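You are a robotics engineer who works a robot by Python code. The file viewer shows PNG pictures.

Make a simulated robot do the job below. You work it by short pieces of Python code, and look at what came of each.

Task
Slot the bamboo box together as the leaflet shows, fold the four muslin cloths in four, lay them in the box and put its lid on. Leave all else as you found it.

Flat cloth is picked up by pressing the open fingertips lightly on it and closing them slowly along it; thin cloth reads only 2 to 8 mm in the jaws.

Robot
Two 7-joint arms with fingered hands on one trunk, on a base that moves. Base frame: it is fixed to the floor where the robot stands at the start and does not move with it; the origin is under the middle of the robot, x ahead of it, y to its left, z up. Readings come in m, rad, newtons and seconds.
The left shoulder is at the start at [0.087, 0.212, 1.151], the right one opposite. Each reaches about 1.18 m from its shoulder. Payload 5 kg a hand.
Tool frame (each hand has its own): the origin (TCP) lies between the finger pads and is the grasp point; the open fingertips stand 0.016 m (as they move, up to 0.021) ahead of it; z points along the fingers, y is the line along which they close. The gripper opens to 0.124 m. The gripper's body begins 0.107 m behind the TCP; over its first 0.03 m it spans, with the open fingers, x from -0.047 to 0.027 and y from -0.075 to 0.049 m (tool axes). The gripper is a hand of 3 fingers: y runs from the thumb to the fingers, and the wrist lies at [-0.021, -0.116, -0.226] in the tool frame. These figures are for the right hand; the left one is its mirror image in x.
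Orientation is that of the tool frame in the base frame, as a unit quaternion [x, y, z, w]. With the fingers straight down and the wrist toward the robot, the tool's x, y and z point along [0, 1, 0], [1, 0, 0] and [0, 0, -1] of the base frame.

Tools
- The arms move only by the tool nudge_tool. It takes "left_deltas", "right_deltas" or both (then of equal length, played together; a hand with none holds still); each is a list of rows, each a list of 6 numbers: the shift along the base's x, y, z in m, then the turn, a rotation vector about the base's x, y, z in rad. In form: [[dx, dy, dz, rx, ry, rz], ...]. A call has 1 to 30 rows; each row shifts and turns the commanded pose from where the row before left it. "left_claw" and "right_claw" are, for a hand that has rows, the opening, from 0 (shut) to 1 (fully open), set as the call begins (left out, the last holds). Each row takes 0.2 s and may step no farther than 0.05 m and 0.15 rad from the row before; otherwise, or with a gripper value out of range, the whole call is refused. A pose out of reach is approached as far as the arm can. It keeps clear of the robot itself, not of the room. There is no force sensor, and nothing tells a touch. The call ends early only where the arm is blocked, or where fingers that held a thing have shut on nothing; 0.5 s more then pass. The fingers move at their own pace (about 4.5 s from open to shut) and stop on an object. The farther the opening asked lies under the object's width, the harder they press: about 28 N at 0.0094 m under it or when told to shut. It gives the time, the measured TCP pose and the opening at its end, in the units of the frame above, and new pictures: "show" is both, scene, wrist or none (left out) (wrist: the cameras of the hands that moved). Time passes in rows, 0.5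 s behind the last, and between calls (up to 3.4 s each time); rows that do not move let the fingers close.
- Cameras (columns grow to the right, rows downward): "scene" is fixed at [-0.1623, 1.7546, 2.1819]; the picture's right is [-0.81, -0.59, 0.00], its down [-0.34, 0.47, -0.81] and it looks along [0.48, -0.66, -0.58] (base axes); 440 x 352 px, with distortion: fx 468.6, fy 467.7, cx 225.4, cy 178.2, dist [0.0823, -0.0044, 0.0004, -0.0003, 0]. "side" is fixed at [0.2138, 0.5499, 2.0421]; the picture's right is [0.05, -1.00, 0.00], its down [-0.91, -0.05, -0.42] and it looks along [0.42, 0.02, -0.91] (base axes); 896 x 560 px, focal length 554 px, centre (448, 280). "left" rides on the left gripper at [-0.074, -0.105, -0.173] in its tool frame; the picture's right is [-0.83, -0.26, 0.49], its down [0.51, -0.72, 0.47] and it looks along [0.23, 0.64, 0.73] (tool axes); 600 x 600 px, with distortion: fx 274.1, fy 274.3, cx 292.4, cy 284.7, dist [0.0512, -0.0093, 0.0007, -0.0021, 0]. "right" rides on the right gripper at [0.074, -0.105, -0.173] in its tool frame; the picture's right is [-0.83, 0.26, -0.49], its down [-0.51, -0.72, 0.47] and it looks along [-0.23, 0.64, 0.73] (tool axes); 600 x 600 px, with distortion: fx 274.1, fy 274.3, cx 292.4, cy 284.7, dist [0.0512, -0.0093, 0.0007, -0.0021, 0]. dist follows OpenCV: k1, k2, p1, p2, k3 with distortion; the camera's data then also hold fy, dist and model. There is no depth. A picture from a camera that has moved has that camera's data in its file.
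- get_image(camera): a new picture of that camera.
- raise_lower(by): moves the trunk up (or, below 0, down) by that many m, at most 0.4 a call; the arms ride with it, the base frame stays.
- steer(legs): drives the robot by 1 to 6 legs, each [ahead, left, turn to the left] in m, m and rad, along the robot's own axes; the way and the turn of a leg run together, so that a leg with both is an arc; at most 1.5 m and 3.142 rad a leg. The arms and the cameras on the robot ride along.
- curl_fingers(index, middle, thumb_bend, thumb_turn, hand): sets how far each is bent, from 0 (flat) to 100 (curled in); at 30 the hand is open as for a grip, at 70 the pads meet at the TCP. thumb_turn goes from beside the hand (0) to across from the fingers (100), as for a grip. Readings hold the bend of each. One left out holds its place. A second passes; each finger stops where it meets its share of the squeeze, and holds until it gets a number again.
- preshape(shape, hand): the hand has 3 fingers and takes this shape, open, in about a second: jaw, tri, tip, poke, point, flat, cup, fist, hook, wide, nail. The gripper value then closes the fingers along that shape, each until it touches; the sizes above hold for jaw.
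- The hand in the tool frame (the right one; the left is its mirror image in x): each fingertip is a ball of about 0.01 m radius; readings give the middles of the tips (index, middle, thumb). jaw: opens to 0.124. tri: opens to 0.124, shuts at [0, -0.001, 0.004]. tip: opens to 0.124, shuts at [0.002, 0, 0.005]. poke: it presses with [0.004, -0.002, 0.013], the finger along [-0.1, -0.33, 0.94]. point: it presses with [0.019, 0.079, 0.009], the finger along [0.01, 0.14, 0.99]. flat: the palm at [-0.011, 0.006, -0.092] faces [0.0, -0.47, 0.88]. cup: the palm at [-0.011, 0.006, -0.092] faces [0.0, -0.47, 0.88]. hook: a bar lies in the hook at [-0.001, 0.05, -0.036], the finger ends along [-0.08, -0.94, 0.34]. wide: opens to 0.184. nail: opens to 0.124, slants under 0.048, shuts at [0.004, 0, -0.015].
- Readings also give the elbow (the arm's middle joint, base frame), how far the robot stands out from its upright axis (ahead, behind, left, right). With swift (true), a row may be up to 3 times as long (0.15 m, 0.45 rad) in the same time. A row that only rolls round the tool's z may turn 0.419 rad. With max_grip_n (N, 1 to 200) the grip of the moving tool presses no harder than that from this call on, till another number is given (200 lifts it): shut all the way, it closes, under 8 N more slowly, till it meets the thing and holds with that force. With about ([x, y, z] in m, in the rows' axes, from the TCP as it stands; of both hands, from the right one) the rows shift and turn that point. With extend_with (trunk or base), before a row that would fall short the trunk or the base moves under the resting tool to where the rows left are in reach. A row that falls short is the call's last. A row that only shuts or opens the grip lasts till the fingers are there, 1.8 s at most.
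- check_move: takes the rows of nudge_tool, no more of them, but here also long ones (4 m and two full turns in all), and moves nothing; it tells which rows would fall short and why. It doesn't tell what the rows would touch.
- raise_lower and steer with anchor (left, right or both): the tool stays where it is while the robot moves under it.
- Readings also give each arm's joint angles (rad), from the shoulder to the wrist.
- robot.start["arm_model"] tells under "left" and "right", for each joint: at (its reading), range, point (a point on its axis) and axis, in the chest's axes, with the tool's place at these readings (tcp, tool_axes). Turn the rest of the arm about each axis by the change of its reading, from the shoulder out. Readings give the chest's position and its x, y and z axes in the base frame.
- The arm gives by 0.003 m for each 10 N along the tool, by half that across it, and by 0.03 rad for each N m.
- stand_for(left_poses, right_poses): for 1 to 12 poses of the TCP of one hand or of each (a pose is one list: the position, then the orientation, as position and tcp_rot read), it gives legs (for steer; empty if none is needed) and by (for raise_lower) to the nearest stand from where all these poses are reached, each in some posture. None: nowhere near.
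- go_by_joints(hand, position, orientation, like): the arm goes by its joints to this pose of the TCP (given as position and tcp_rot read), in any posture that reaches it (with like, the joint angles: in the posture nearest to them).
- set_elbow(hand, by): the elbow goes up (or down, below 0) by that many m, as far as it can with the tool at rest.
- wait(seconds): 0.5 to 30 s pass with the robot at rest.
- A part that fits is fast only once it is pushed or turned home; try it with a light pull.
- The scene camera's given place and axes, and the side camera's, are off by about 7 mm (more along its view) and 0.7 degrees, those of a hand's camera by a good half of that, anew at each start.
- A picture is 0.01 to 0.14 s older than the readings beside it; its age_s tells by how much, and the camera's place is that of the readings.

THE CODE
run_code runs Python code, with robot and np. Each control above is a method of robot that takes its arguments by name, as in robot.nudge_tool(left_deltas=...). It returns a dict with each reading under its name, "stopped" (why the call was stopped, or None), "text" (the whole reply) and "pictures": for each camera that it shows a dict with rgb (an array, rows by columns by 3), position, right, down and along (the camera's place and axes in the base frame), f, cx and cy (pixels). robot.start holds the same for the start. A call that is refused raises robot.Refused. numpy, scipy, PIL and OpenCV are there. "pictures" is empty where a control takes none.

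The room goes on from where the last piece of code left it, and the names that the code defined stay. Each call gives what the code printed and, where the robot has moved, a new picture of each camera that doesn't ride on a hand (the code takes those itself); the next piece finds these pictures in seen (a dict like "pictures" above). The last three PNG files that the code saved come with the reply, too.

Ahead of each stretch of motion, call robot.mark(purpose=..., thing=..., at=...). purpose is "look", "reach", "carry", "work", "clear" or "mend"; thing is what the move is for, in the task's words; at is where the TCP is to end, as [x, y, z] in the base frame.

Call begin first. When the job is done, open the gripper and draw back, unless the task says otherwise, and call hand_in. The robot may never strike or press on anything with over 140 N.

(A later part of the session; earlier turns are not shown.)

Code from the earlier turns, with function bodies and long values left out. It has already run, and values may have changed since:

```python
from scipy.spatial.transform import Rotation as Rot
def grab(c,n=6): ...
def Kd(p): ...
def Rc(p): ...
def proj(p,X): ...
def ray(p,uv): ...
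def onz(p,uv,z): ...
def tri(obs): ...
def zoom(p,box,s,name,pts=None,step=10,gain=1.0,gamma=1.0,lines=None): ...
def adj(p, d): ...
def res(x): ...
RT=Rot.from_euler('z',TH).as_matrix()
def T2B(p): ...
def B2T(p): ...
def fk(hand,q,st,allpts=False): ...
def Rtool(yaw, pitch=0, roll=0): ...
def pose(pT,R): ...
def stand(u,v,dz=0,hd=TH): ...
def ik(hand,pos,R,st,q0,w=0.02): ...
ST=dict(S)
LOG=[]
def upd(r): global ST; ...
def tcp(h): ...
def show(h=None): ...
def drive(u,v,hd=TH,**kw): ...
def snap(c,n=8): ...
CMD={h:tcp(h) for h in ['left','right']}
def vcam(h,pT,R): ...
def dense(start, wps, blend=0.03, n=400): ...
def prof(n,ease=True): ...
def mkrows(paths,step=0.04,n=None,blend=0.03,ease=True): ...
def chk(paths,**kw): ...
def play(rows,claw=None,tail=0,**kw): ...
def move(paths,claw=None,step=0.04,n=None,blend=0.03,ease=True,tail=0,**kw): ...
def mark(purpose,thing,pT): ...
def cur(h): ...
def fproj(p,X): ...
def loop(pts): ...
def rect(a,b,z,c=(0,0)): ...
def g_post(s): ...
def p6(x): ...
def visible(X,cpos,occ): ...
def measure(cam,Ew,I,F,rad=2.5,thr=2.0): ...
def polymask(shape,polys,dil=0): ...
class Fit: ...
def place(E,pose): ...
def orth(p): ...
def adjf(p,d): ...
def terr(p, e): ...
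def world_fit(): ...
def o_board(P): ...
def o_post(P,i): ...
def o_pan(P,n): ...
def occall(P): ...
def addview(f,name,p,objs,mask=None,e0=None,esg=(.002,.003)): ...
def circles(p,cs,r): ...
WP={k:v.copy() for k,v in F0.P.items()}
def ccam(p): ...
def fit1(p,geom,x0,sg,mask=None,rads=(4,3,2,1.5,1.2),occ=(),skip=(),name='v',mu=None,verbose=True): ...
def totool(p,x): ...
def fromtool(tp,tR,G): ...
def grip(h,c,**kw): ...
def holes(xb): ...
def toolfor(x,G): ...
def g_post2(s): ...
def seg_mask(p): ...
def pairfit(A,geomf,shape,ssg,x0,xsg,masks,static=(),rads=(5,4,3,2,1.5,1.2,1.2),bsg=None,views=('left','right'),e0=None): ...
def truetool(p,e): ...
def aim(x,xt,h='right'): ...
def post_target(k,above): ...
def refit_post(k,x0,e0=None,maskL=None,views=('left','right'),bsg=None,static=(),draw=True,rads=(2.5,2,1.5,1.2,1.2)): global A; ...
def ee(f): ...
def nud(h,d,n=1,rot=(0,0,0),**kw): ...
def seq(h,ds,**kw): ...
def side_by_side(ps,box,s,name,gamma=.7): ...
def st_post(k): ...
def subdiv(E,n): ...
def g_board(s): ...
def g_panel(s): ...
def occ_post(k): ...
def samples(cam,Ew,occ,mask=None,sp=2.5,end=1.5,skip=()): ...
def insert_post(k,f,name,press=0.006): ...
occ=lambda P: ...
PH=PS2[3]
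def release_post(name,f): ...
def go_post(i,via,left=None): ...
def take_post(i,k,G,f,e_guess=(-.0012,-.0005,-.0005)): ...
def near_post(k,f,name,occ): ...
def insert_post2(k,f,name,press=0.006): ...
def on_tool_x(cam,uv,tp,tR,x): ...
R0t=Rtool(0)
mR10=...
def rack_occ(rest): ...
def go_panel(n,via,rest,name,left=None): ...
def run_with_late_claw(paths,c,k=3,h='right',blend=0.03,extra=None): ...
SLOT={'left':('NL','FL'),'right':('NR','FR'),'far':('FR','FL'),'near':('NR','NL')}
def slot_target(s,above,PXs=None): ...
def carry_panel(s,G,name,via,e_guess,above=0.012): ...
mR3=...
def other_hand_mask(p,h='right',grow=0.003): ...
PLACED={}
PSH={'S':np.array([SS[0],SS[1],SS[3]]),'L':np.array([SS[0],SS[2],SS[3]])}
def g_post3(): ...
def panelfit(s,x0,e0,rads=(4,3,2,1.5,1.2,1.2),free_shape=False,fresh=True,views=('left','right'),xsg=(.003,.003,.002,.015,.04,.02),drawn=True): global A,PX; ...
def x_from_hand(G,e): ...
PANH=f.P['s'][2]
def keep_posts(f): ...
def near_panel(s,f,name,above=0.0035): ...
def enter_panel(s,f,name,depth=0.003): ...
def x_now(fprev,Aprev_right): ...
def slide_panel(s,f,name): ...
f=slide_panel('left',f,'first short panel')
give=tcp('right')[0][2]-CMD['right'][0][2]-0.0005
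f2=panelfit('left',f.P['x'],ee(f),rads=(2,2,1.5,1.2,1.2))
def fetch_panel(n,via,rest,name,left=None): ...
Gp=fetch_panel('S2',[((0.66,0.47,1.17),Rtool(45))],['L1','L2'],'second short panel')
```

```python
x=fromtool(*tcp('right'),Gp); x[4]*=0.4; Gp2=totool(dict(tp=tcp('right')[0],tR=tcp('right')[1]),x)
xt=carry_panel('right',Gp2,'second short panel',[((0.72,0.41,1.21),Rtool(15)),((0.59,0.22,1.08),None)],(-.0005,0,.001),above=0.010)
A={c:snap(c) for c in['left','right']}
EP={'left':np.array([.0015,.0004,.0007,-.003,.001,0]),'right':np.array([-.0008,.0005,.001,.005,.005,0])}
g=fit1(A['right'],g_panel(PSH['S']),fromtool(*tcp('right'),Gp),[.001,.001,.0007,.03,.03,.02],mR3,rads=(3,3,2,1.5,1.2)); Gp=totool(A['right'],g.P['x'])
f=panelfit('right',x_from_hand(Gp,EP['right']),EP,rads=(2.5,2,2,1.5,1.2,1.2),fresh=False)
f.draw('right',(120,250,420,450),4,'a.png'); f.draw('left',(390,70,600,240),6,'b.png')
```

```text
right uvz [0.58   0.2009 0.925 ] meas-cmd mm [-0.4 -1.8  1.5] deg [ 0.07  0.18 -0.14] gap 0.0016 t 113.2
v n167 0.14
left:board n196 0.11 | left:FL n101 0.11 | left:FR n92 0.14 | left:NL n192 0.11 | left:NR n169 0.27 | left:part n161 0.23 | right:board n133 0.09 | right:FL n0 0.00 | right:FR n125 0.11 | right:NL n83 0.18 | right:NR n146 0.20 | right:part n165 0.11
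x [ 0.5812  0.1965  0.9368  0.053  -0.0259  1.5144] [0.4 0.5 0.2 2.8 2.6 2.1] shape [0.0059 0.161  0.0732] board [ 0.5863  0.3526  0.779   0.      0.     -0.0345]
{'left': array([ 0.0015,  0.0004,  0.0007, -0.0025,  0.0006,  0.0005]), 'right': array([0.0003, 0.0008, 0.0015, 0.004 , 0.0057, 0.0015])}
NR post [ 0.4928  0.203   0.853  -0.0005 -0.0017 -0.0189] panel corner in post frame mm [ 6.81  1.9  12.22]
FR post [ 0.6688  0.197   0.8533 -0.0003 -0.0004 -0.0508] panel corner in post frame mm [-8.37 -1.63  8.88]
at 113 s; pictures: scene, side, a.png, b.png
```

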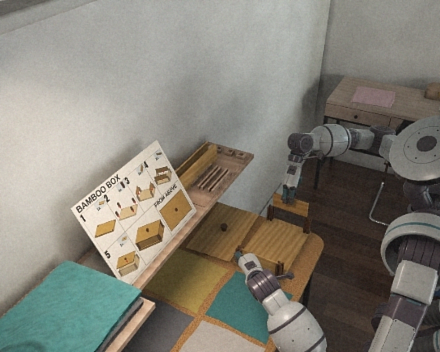

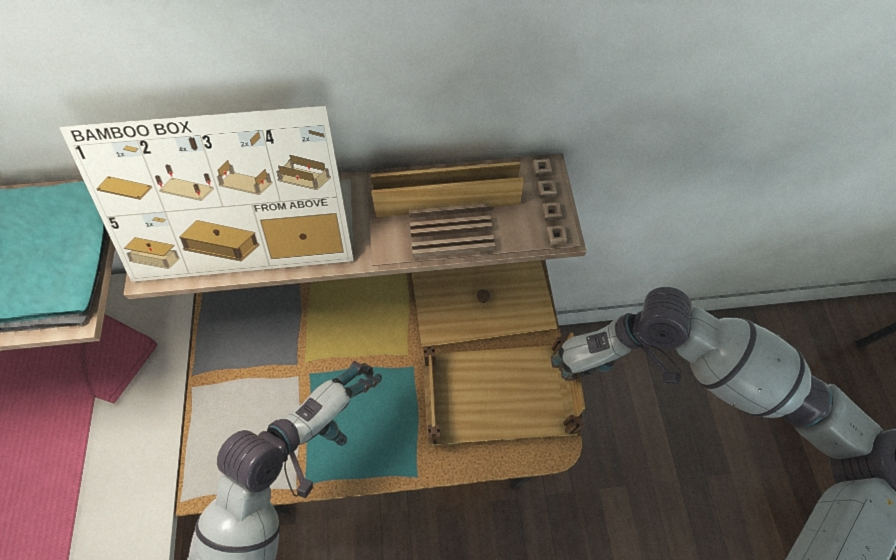

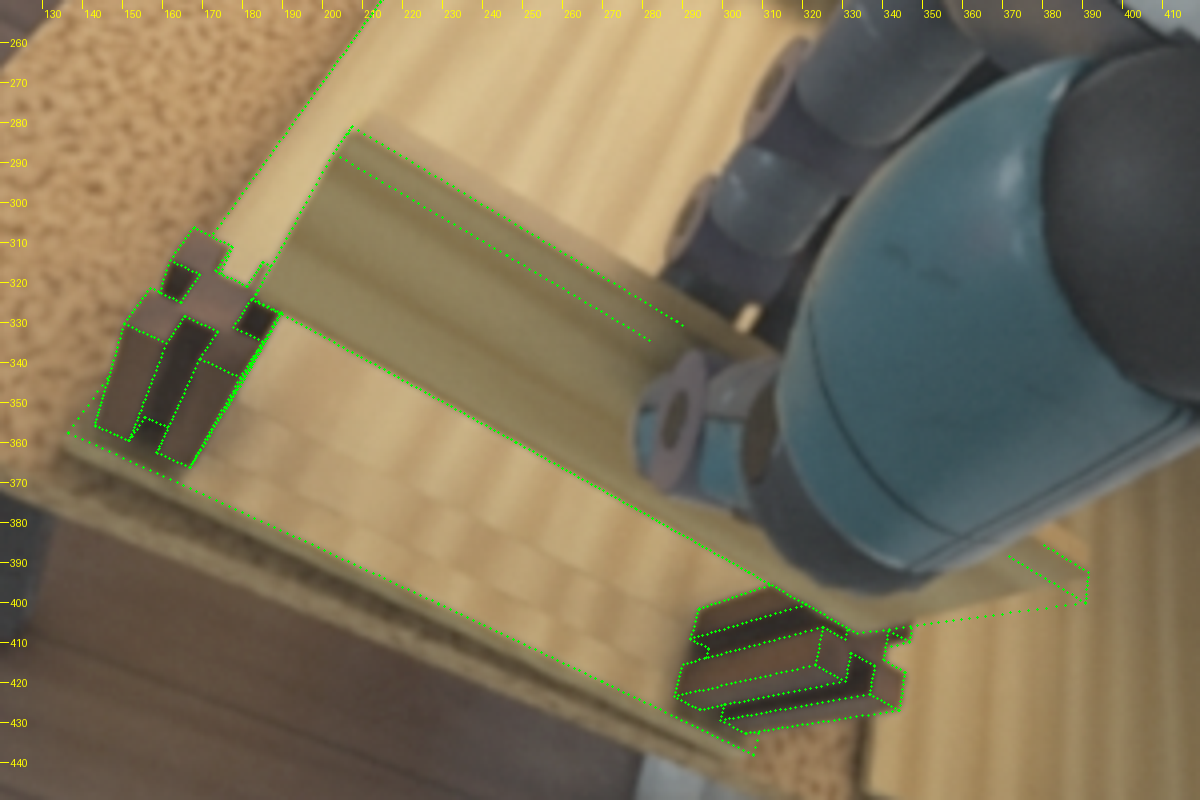

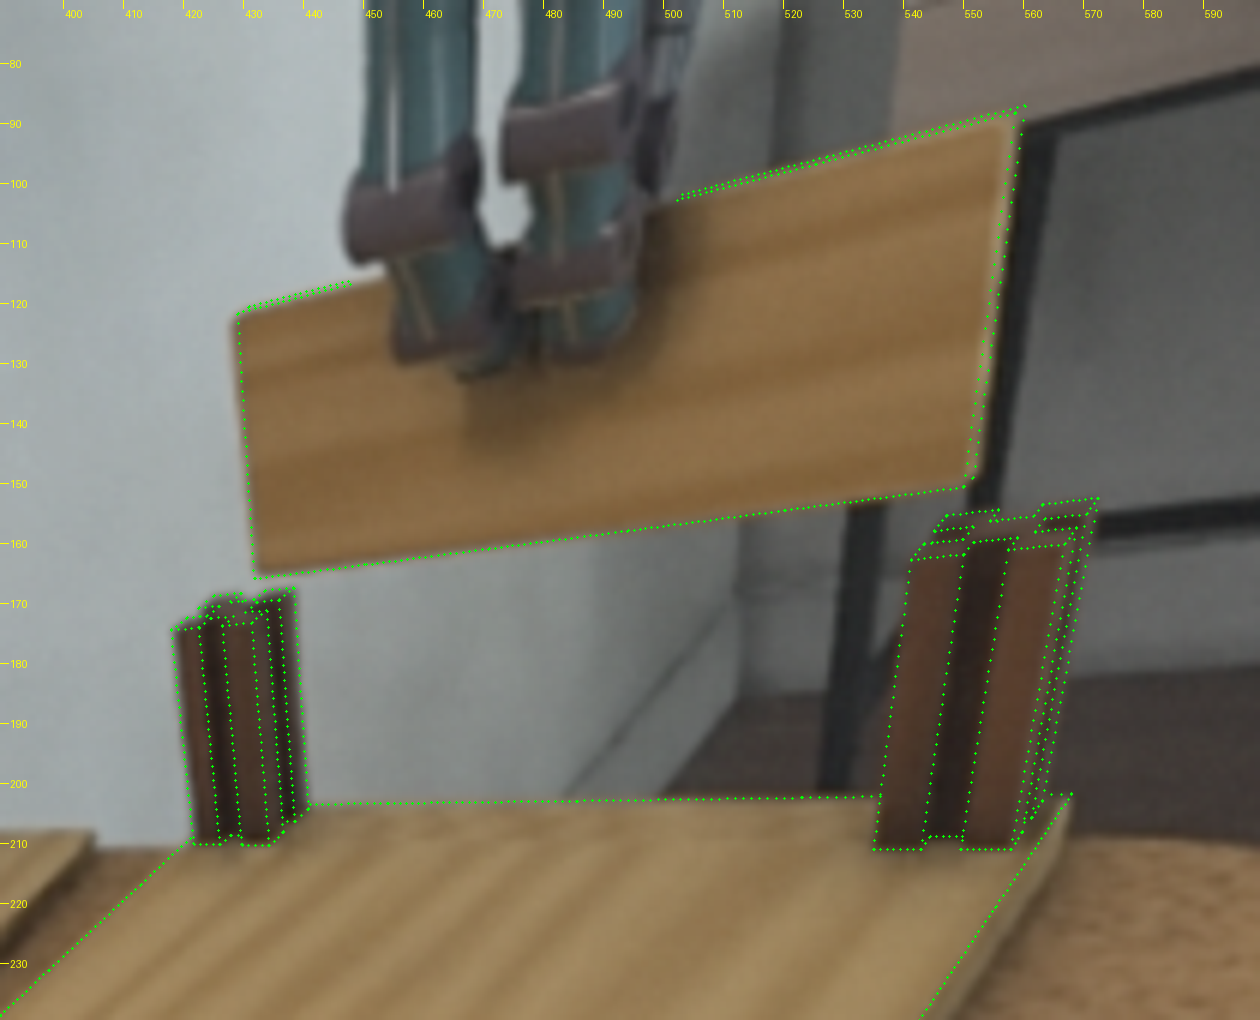

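```python
import io,contextlib
def score(f,pref=':part'):
    s=0
    for t in f.T:
        if t['name'].endswith(pref) and len(t['m'][0]): s+=np.sum(t['m'][4]*np.exp(-f._r(t,f.P)**2/(2*.4**2)))
    return s
def pivot(x,local_rot,local_pt,shift=(0,0,0)):
    t,R=p6(np.array(x,float)); R2=R@Rot.from_rotvec(local_rot).as_matrix(); t2=t+R@local_pt-R2@local_pt+R@np.array(shift,float)
    return np.r_[B2T(t2),Rot.from_matrix(RT.T@R2).as_rotvec()]
def panelfit_ms(s,x0,e0,fresh=True,starts=None):
    global A
    if fresh: A={c:snap(c) for c in('left','right')}
    best=None; bot=np.array([0,0,-PANH])
    for tilt,dz in starts or [(0,0),(.035,0),(-.035,0),(.07,0),(-.07,0),(0,.002),(0,-.002)]:
        buf=io.StringIO()
        with contextlib.redirect_stdout(buf): f=panelfit(s,pivot(x0,(0,tilt,0),bot,(0,0,dz)),e0,rads=(2,2,1.5,1.2,1.2),fresh=False)
        sc=score(f); print(round(sc),end=' ')
        if best is None or sc>best[0]: best=(sc,f,buf.getvalue())
    print(); print(best[2]); return best[1]
f=panelfit_ms('right',f.P['x'],ee(f),fresh=False)
f.draw('right',(120,250,420,450),4,'a.png')
```

```text
230 272 204 273 199 230 230 
left:board n196 0.11 | left:FL n101 0.11 | left:FR n93 0.13 | left:NL n192 0.10 | left:NR n169 0.26 | left:part n168 0.30 | right:board n133 0.09 | right:FL n0 0.00 | right:FR n126 0.11 | right:NL n82 0.15 | right:NR n146 0.19 | right:part n189 0.10
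x [ 0.5811  0.2018  0.9371 -0.0053  0.0341  1.5136] [0.4 0.4 0.2 2.6 2.3 2. ] shape [0.0059 0.161  0.0732] board [ 0.5863  0.3526  0.779   0.      0.     -0.0343]
{'left': array([ 0.0015,  0.0004,  0.0006, -0.0028,  0.0008,  0.0006]), 'right': array([0.0003, 0.0008, 0.0011, 0.0049, 0.0048, 0.0015])}
NR post [ 0.4929  0.2029  0.8529 -0.0001 -0.0019 -0.02  ] panel corner in post frame mm [ 6.45  1.83 12.4 ]
FR post [ 0.6688  0.1971  0.8532  0.0002 -0.0008 -0.0521] panel corner in post frame mm [-8.61 -2.16  9.33]
at 113 s; pictures: a.png
```

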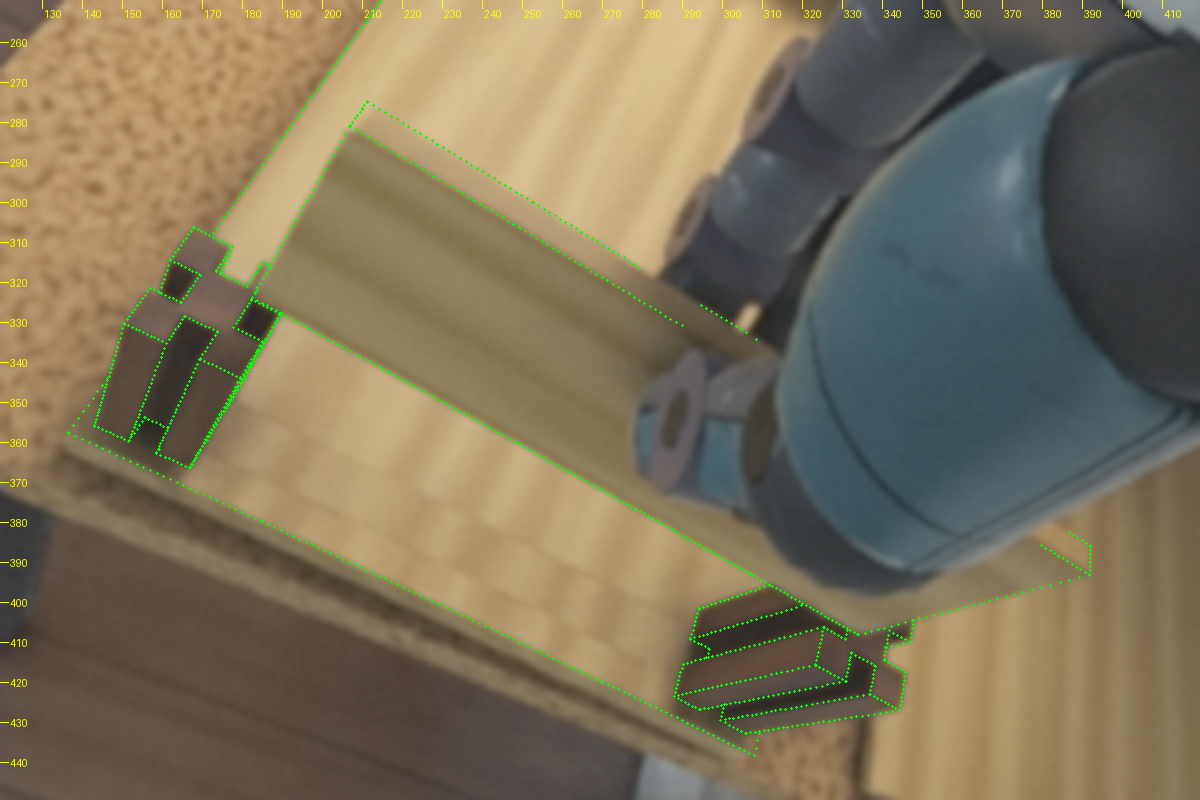

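```python
def corners(s,f):
    t,R=p6(f.P['x']); L,Hh=f.P['s'][1:]; out=[]
    for k in SLOT[s]:
        tk,Rk=p6(f.P[k]); e=min([t+R@[0,sg*L/2,-Hh] for sg in(1,-1)],key=lambda X:np.linalg.norm((X-tk)[:2])); loc=(e-tk)@Rk
        out.append((loc[1],abs(loc[0]),loc[2]) if s in('left','right') else (loc[0],abs(loc[1]),loc[2]))
    return np.array(out)*1e3   # per post: sideways, from the post's axis, height
def step_panel(s,f,name,above,n=3,keep_tilt=False):
    keep_posts(f); xt=slot_target(s,above)
    if keep_tilt:
        t,R=p6(f.P['x']); tl=np.arcsin(-R[2,0]); xt=pivot(xt,(0,tl,0),np.array([0,0,-PANH]))
    w=aim(f.P['x'],xt); mark('carry',name,w[0]); Ar=A['right']; move({'right':[w]},n=n)
    return panelfit_ms(s,x_now(f,Ar),ee(f),starts=[(0,0),(.02,0),(-.02,0)])
f=step_panel('right',f,'second short panel',0.004); print(corners('right',f))
f.draw('right',(120,250,420,450),4,'a.png')
```

```text
right uvz [0.5802 0.1996 0.9177] meas-cmd mm [-0.1 -1.8  1.4] deg [0.02 0.11 0.19] gap 0.0016 t 114.2
260 260 259 
left:board n196 0.11 | left:FL n100 0.12 | left:FR n91 0.12 | left:NL n192 0.10 | left:NR n165 0.26 | left:part n161 0.32 | right:board n132 0.11 | right:FL n0 0.00 | right:FR n134 0.12 | right:NL n88 0.16 | right:NR n149 0.18 | right:part n192 0.10
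x [ 0.5808  0.2003  0.9302 -0.0202 -0.0162  1.514 ] [0.4 0.4 0.2 2.7 2.3 2. ] shape [0.0059 0.161  0.0732] board [ 0.5863  0.3526  0.779   0.      0.     -0.0343]
{'left': array([ 0.0015,  0.0004,  0.0006, -0.0027,  0.0011,  0.0005]), 'right': array([0.0002, 0.0009, 0.0011, 0.0047, 0.0049, 0.0016])}
NR post [ 0.4929  0.2029  0.8529 -0.0007 -0.0016 -0.0136] panel corner in post frame mm [9.22 1.8  2.14]
FR post [ 0.6687  0.1971  0.8532 -0.0002 -0.0008 -0.0521] panel corner in post frame mm [-5.77 -1.97  5.62]

[[ 1.8038  9.219   2.1405]
 [-1.9656  5.7667  5.6164]]
at 114 s; pictures: scene, side, a.png
```

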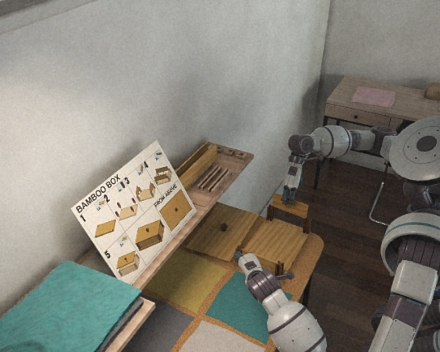

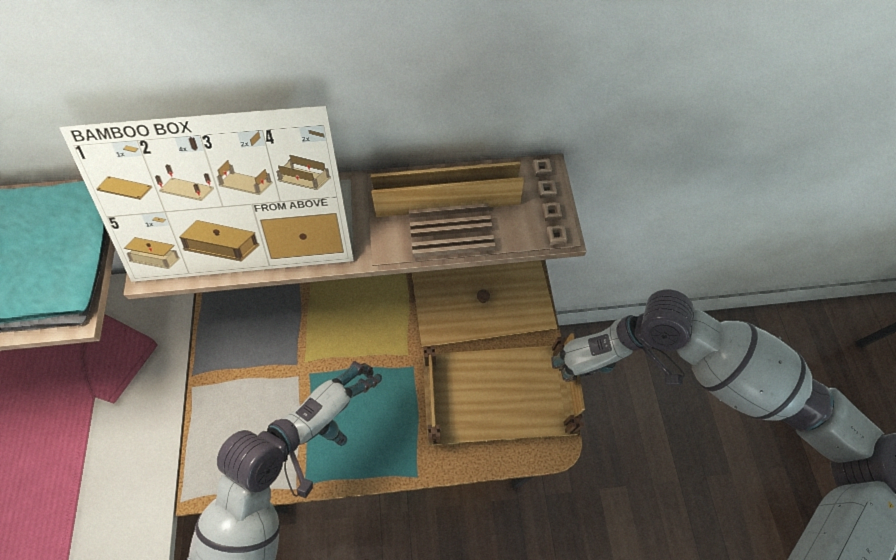

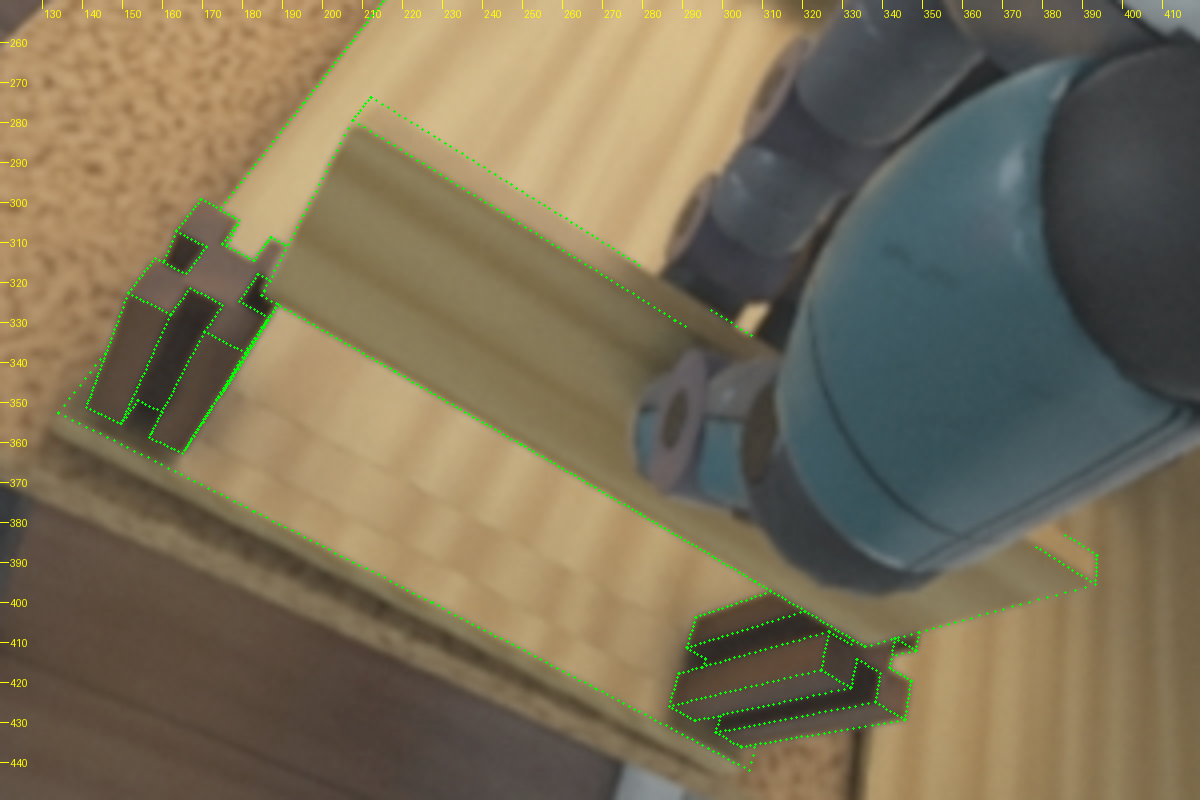

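```python
RS=[p for p in LOG if p['cam']=='right' and p['t']>107]
for p in RS: print(p['t'],B2T(p['tp']),np.degrees(Rot.from_matrix(p['tR']@Rtool(90).T).as_rotvec()@RT).round(2),p['tips'].tolist())
side_by_side(RS[-2:],(170,250,410,430),4,'a.png')
d=np.abs(RS[-1]['rgb'].astype(int)-RS[-2]['rgb'].astype(int)); zoom(dict(rgb=np.clip(d*5,0,255).astype(np.uint8)),(170,250,410,430),5,'b.png')
print(ST['right_bend'])
```

```text
107.9 [0.8487 0.4375 1.1603] [  0.     0.   -89.71] [[0.0065, 0.0075, 0.0042], [-0.0169, 0.0086, 0.0046], [0.0003, -0.0122, 0.0026]]
113.2 [0.58   0.2009 0.925 ] [-0.66  0.4  -1.4 ] [[0.0073, 0.0093, 0.0056], [-0.0145, 0.0084, 0.0048], [0.0001, -0.0107, 0.0038]]
114.2 [0.5802 0.1996 0.9177] [ 0.74 -0.75  0.32] [[0.0073, 0.0093, 0.0056], [-0.0161, 0.0086, 0.005], [0.0001, -0.0107, 0.0038]]
[70.0, 71.0, 69.0, 100.0]
at 114 s; pictures: a.png, b.png
```

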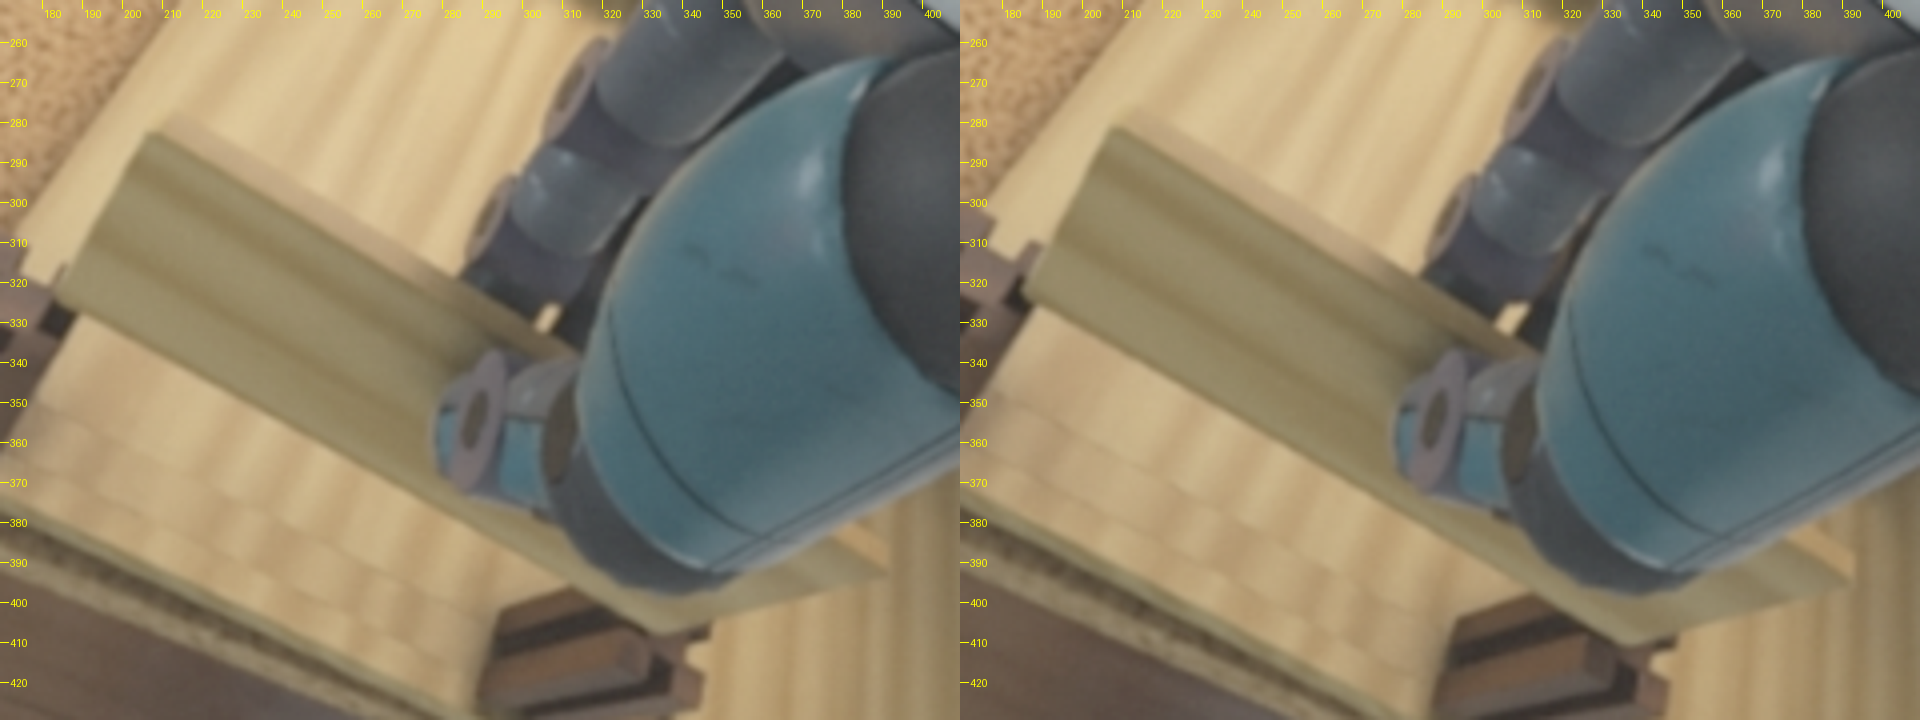

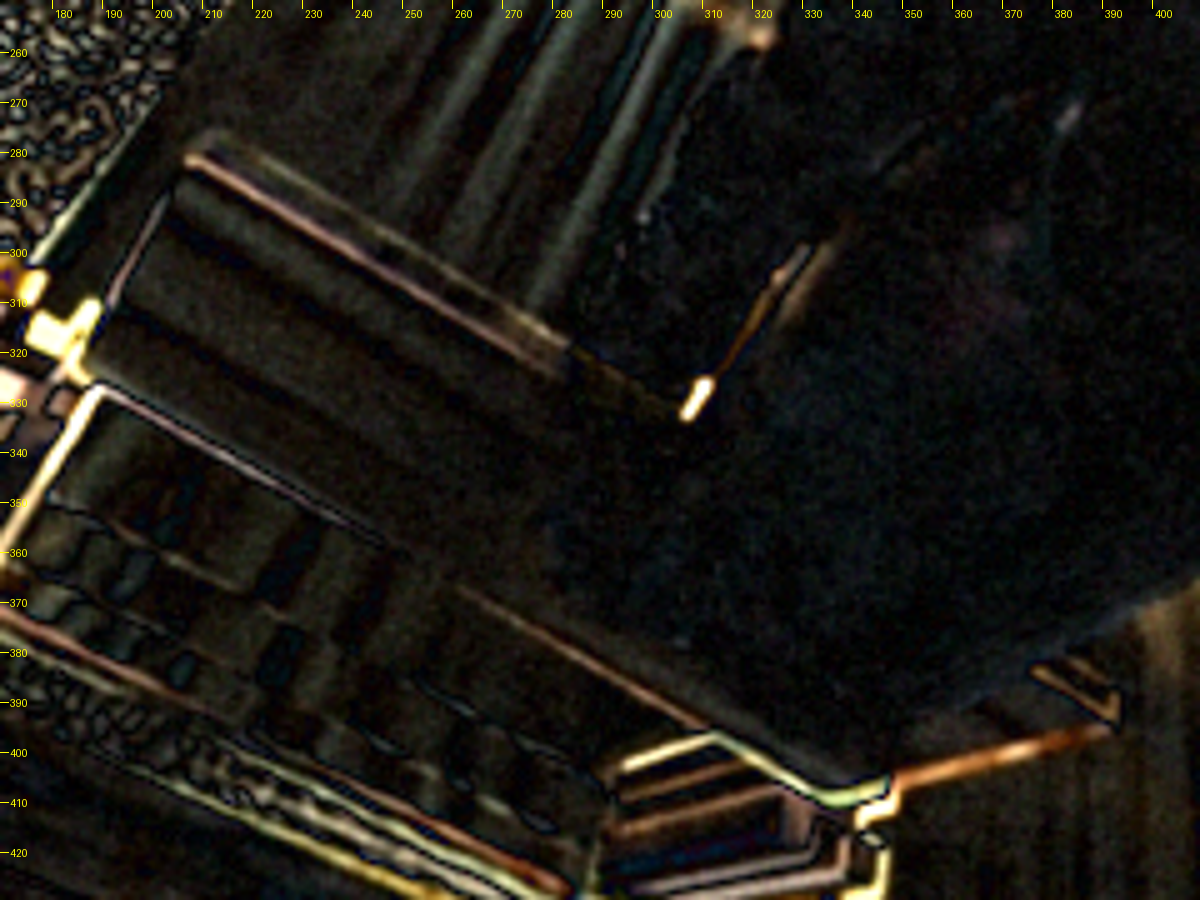

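```python
f=step_panel('right',f,'second short panel',0.003,n=2); print(corners('right',f),ST['right_fingertips'])
f.draw('right',(120,250,420,450),4,'a.png')
```

```text
right uvz [0.5801 0.1999 0.9165] meas-cmd mm [ 0.1 -1.4  1.4] deg [-0.15  0.26  0.1 ] gap 0.0016 t 115.0
264 265 264 
left:board n196 0.11 | left:FL n98 0.11 | left:FR n86 0.13 | left:NL n190 0.11 | left:NR n169 0.24 | left:part n161 0.29 | right:board n131 0.10 | right:FL n0 0.00 | right:FR n136 0.15 | right:NL n91 0.20 | right:NR n137 0.24 | right:part n193 0.10
x [ 0.5811  0.201   0.9288 -0.0045  0.0042  1.5355] [0.4 0.4 0.2 2.6 2.3 2. ] shape [0.0059 0.161  0.0732] board [ 0.5863  0.3526  0.779   0.      0.     -0.0344]
{'left': array([ 0.0013,  0.0002,  0.0005, -0.0026,  0.0006,  0.0009]), 'right': array([0.0003, 0.0012, 0.0011, 0.0038, 0.0052, 0.0012])}
NR post [ 0.4928  0.203   0.8528 -0.0014 -0.0022 -0.023 ] panel corner in post frame mm [7.83 0.59 2.71]
FR post [ 0.6687  0.1972  0.8532 -0.0006 -0.0014 -0.053 ] panel corner in post frame mm [-7.11  0.17  2.42]

[[0.5866 7.8322 2.7077]
 [0.1678 7.1138 2.4159]] [[0.0073, 0.0093, 0.0056], [-0.0161, 0.0086, 0.005], [0.0001, -0.0107, 0.0038]]
at 115 s; pictures: scene, side, a.png
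```

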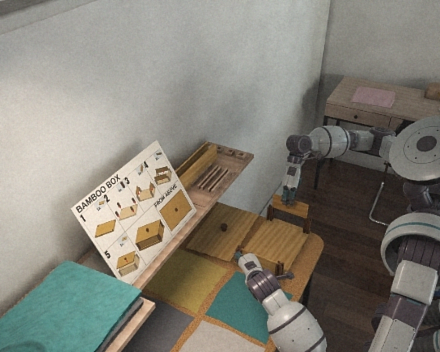

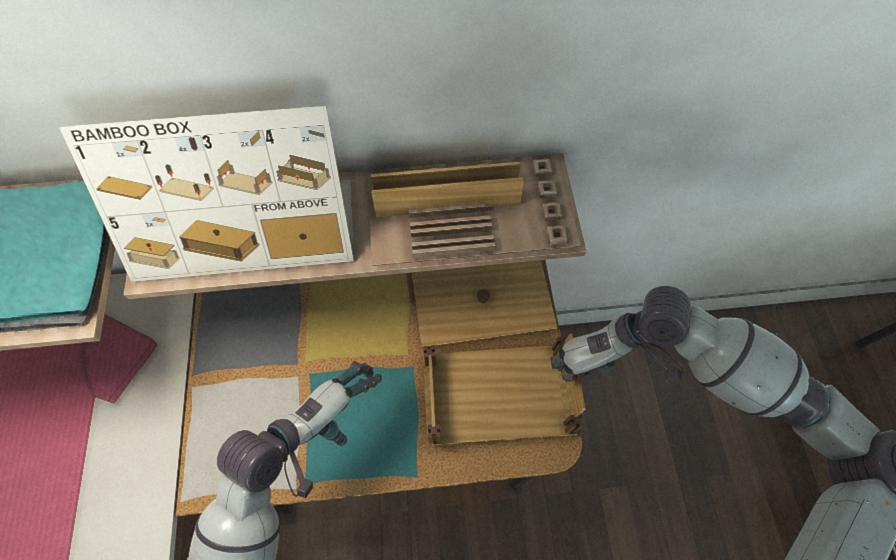

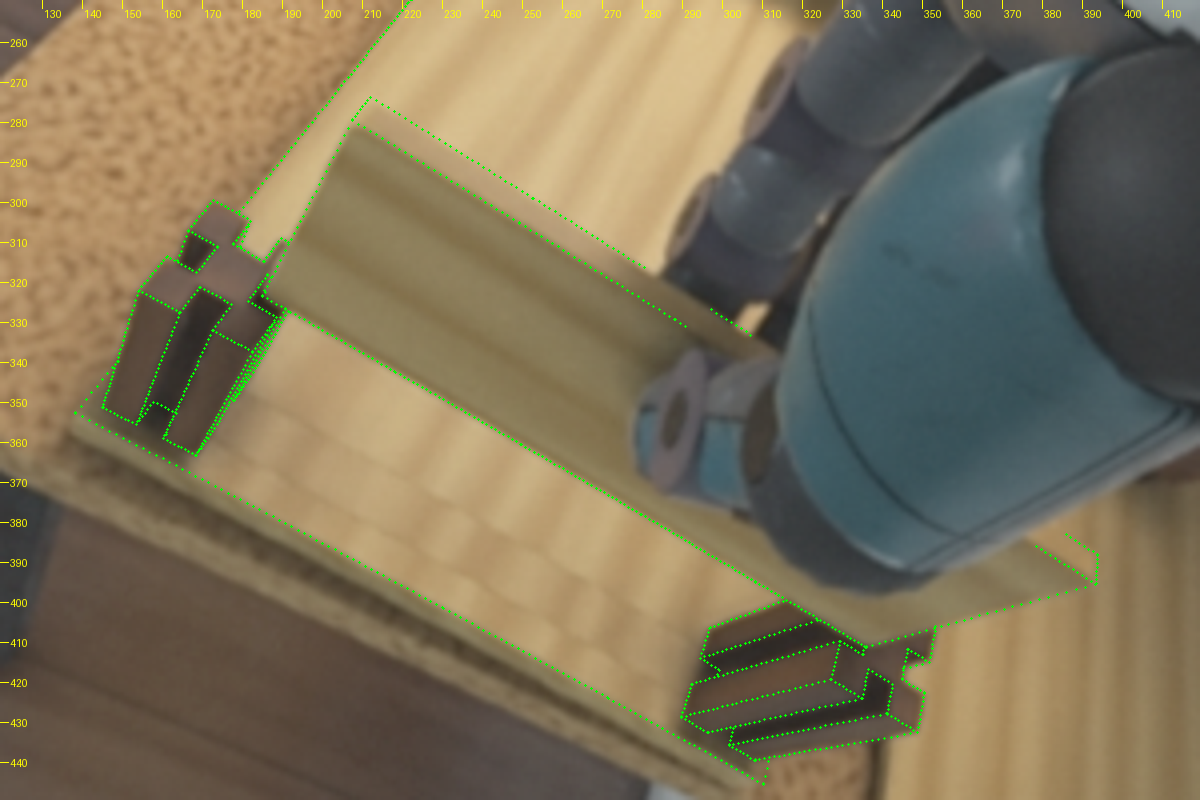

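```python
def enter2(s,f,name,depth=0.0035):
    keep_posts(f); c=corners(s,f)*1e-3; xt=slot_target(s,0); t,R=p6(f.P['x']); bot=B2T(t+R@[0,0,-PANH])
    d=xt[:3]-bot; h=c[:,2].max(); Ar=A['right']
    mark('work',name,cur('right')[0]-[0,0,PH+h])
    seq('right',[(d[0],d[1],-max(c[:,2].min()-.0015,0)),(0,0,-.001),(0,0,-(h-max(c[:,2].min()-.0015,0)-.001+depth)/2),(0,0,-(h-max(c[:,2].min()-.0015,0)-.001+depth)/2)])
    f=panelfit_ms(s,x_now(f,Ar),ee(f),starts=[(0,0),(.02,0),(-.02,0),(0,.002)]); print(corners(s,f)); return f
def slide_panel(s,f,name):
    keep_posts(f); Ar=A['right']; g0=tcp('right')[0][2]-CMD['right'][0][2]
    xt=slot_target(s,-PH+0.002); w=aim(f.P['x'],xt); mark('work',name,w[0]-[0,0,.002])
    move({'right':[w]},step=0.012)
    give=tcp('right')[0][2]-CMD['right'][0][2]-g0
    if give<0.002: seq('right',[(0,0,-.003),(0,0,-.004)])
    f=panelfit_ms(s,x_now(f,Ar),ee(f),starts=[(0,0),(.02,0),(-.02,0)]); print(corners(s,f)); return f
f=enter2('right',f,'second short panel')
if corners('right',f)[:,2].max()<-2: f=slide_panel('right',f,'second short panel')
f.draw('right',(100,200,450,450),4,'a.png'); f.draw('left',(390,70,600,240),6,'b.png')
```

```text
right uvz [0.5795 0.1997 0.9113] meas-cmd mm [-0.1 -1.3  2.4] deg [-0.16  0.14  0.1 ] gap 0.0011 t 116.1
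261 261 261 261 
left:board n196 0.12 | left:FL n102 0.12 | left:FR n84 0.14 | left:NL n192 0.10 | left:NR n164 0.24 | left:part n159 0.33 | right:board n134 0.10 | right:FL n0 0.00 | right:FR n132 0.12 | right:NL n85 0.14 | right:NR n136 0.23 | right:part n189 0.11
x [ 0.5806  0.2005  0.9233 -0.0025 -0.0037  1.5339] [0.4 0.4 0.2 2.6 2.4 2.1] shape [0.0059 0.161  0.0732] board [ 0.5862  0.3526  0.779   0.      0.     -0.0343]
{'left': array([ 0.0013,  0.0002,  0.0003, -0.0031,  0.0005,  0.0007]), 'right': array([0.0002, 0.0012, 0.0012, 0.0033, 0.0051, 0.0012])}
NR post [ 0.4927  0.203   0.8529 -0.0012 -0.0023 -0.0249] panel corner in post frame mm [ 7.76  0.73 -3.07]
FR post [ 0.6687  0.1972  0.8532 -0.0012 -0.0023 -0.0551] panel corner in post frame mm [-7.41 -0.01 -2.74]

[[ 0.7259  7.7623 -3.0723]
 [-0.0054  7.4142 -2.7406]]
right uvz [0.5798 0.1991 0.8416] meas-cmd mm [ 0.1 -1.6  1.9] deg [-0.11  0.03 -0.17] gap 0.0011 t 118.2
right uvz [0.5798 0.2    0.8397] meas-cmd mm [ 0.2 -0.7  7. ] deg [-0.13 -0.31 -0.29] gap 0.0014 t 119.1
164 164 164 
left:board n163 0.14 | left:FL n100 0.12 | left:FR n81 0.09 | left:NL n192 0.09 | left:NR n162 0.24 | left:part n75 0.30 | right:board n145 0.06 | right:FL n0 0.00 | right:FR n187 0.12 | right:NL n119 0.18 | right:NR n186 0.23 | right:part n139 0.13
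x [ 0.5807  0.2003  0.8521  0.0003 -0.0002  1.5315] [0.5 0.4 0.3 2.9 2.9 2.4] shape [0.0059 0.161  0.0732] board [ 0.5861  0.3525  0.779   0.      0.     -0.0342]
{'left': array([ 0.0014,  0.0001,  0.0002, -0.0035,  0.0006,  0.0005]), 'right': array([-0.0001,  0.0009,  0.0009,  0.0049,  0.0057,  0.001 ])}
NR post [ 0.4931  0.2032  0.8528 -0.0021 -0.0049 -0.0528] panel corner in post frame mm [  6.82   0.78 -73.94]
FR post [ 0.6685  0.197   0.8532 -0.0014 -0.0018 -0.0203] panel corner in post frame mm [ -7.47   0.07 -74.25]

[[  0.7777   6.8177 -73.9416]
 [  0.0699   7.4697 -74.2523]]
at 119 s; pictures: scene, side, a.png, b.png
```

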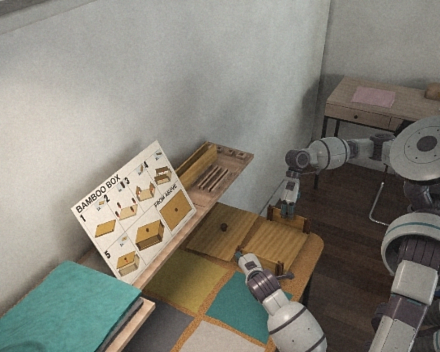

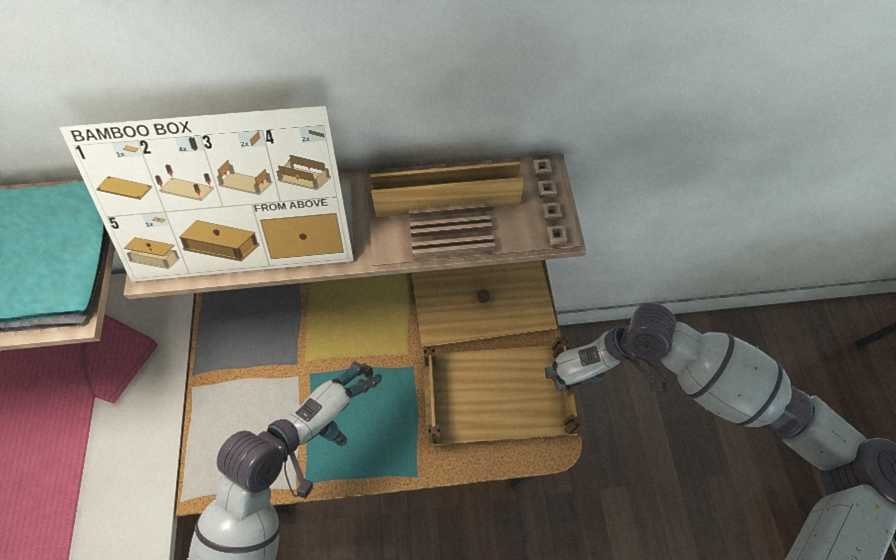

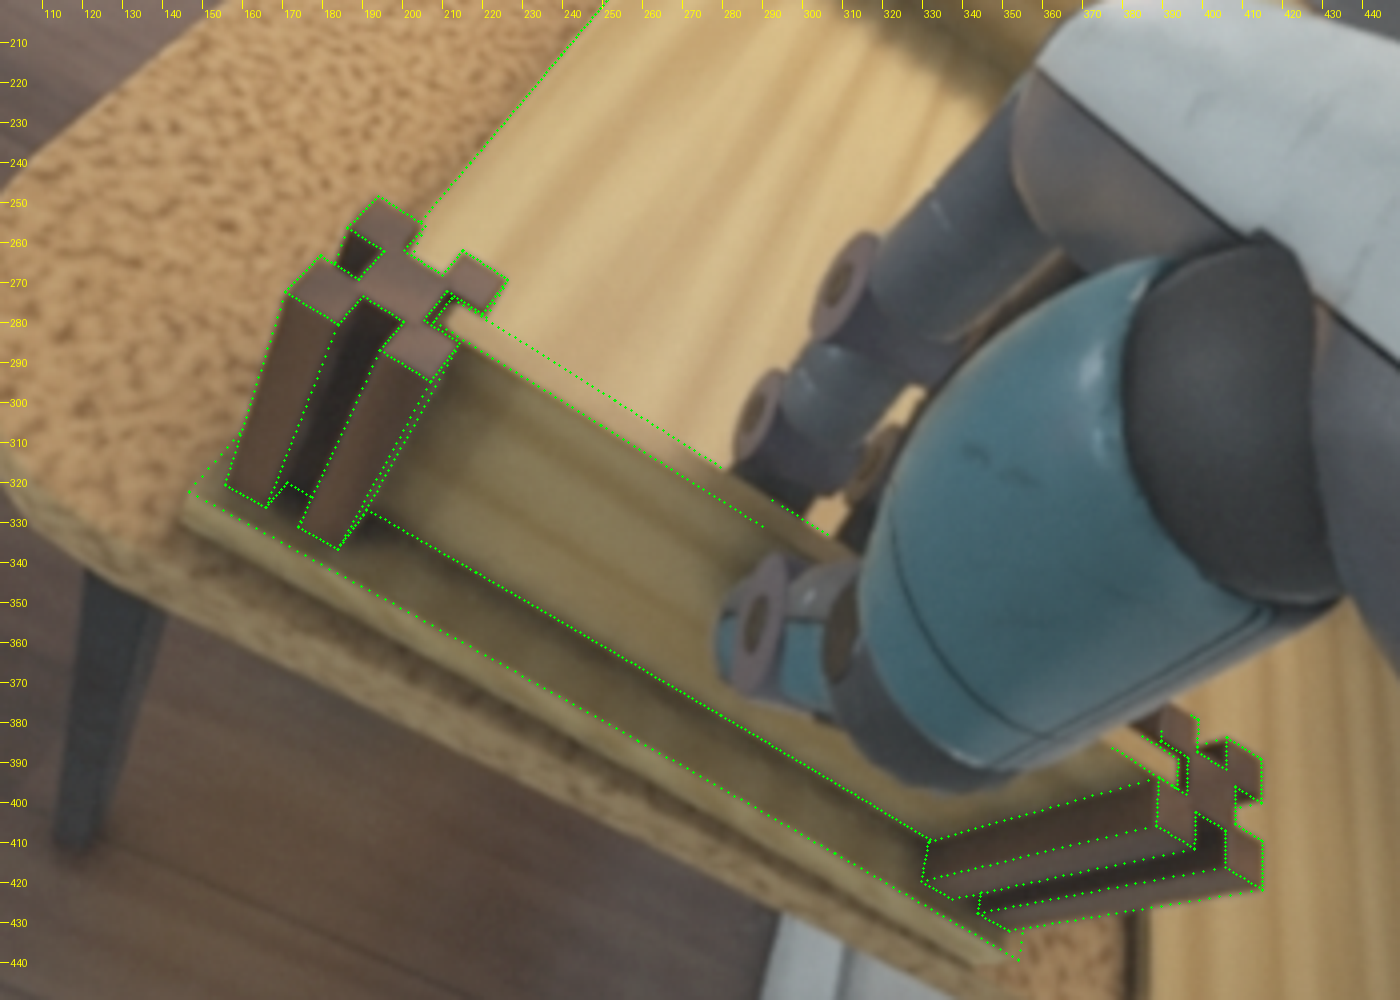

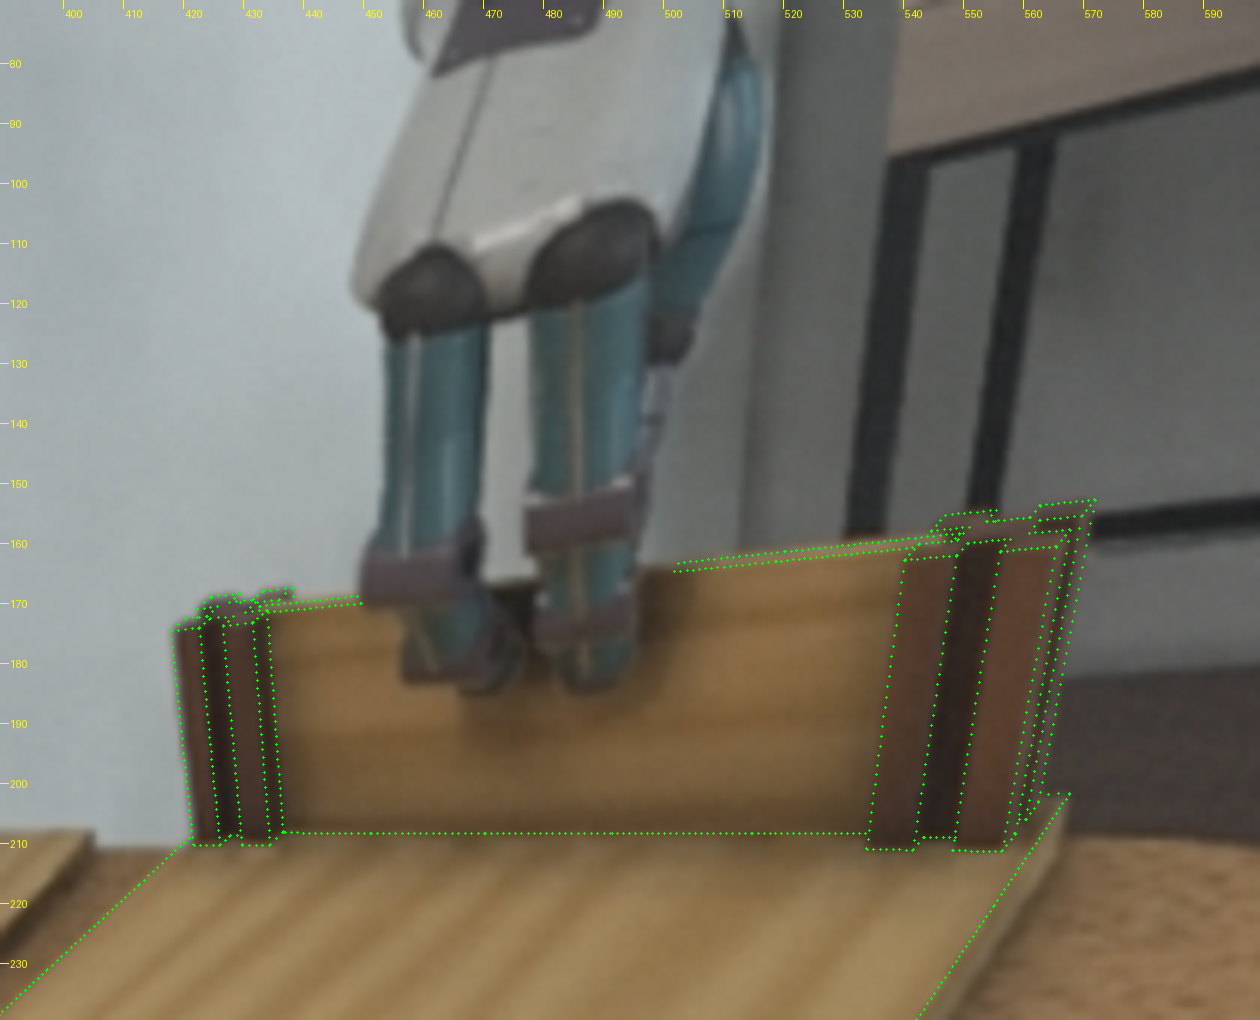

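```python
def release_panel(s,f,name):
    keep_posts(f); PLACED[s]=f.P['x'].copy()
    mark('clear',name,cur('right')[0]+[0,0,.07])
    play({'right':np.array([[0,0,.003,0,0,0],[0,0,.001,0,0,0]])})
    grip('right',0.020/0.124)
release_panel('right',f,'second short panel')
Gp=fetch_panel('L1',[((0.67,0.33,1.17),Rtool(45))],['L2'],'first long panel')
```

```text
right uvz [0.5793 0.1994 0.8403] meas-cmd mm [-0.3 -1.3  3.6] deg [-0.23 -0.08 -0.29] gap 0.0011 t 120.0
right uvz [0.5796 0.1995 0.8382] meas-cmd mm [-0.1 -1.2  1.5] deg [-0.23 -0.08 -0.17] gap 0.022 t 121.3
right uvz [0.8934 0.4385 1.1611] meas-cmd mm [ 0.2 -0.7  2.1] deg [0.09 0.07 0.04] gap 0.0212 t 126.6
v n270 0.19
panel top in tool [-0.0028 -0.0027 -0.0105]
right uvz [0.894  0.4383 1.1606] meas-cmd mm [ 0.8 -0.9  1.6] deg [0.09 0.07 0.13] gap 0.0014 t 128.2
v n301 0.17
[ 0.8905  0.4346  1.1724 -0.     -0.0249  0.0001]
at 128 s; pictures: scene, side, a.png
```

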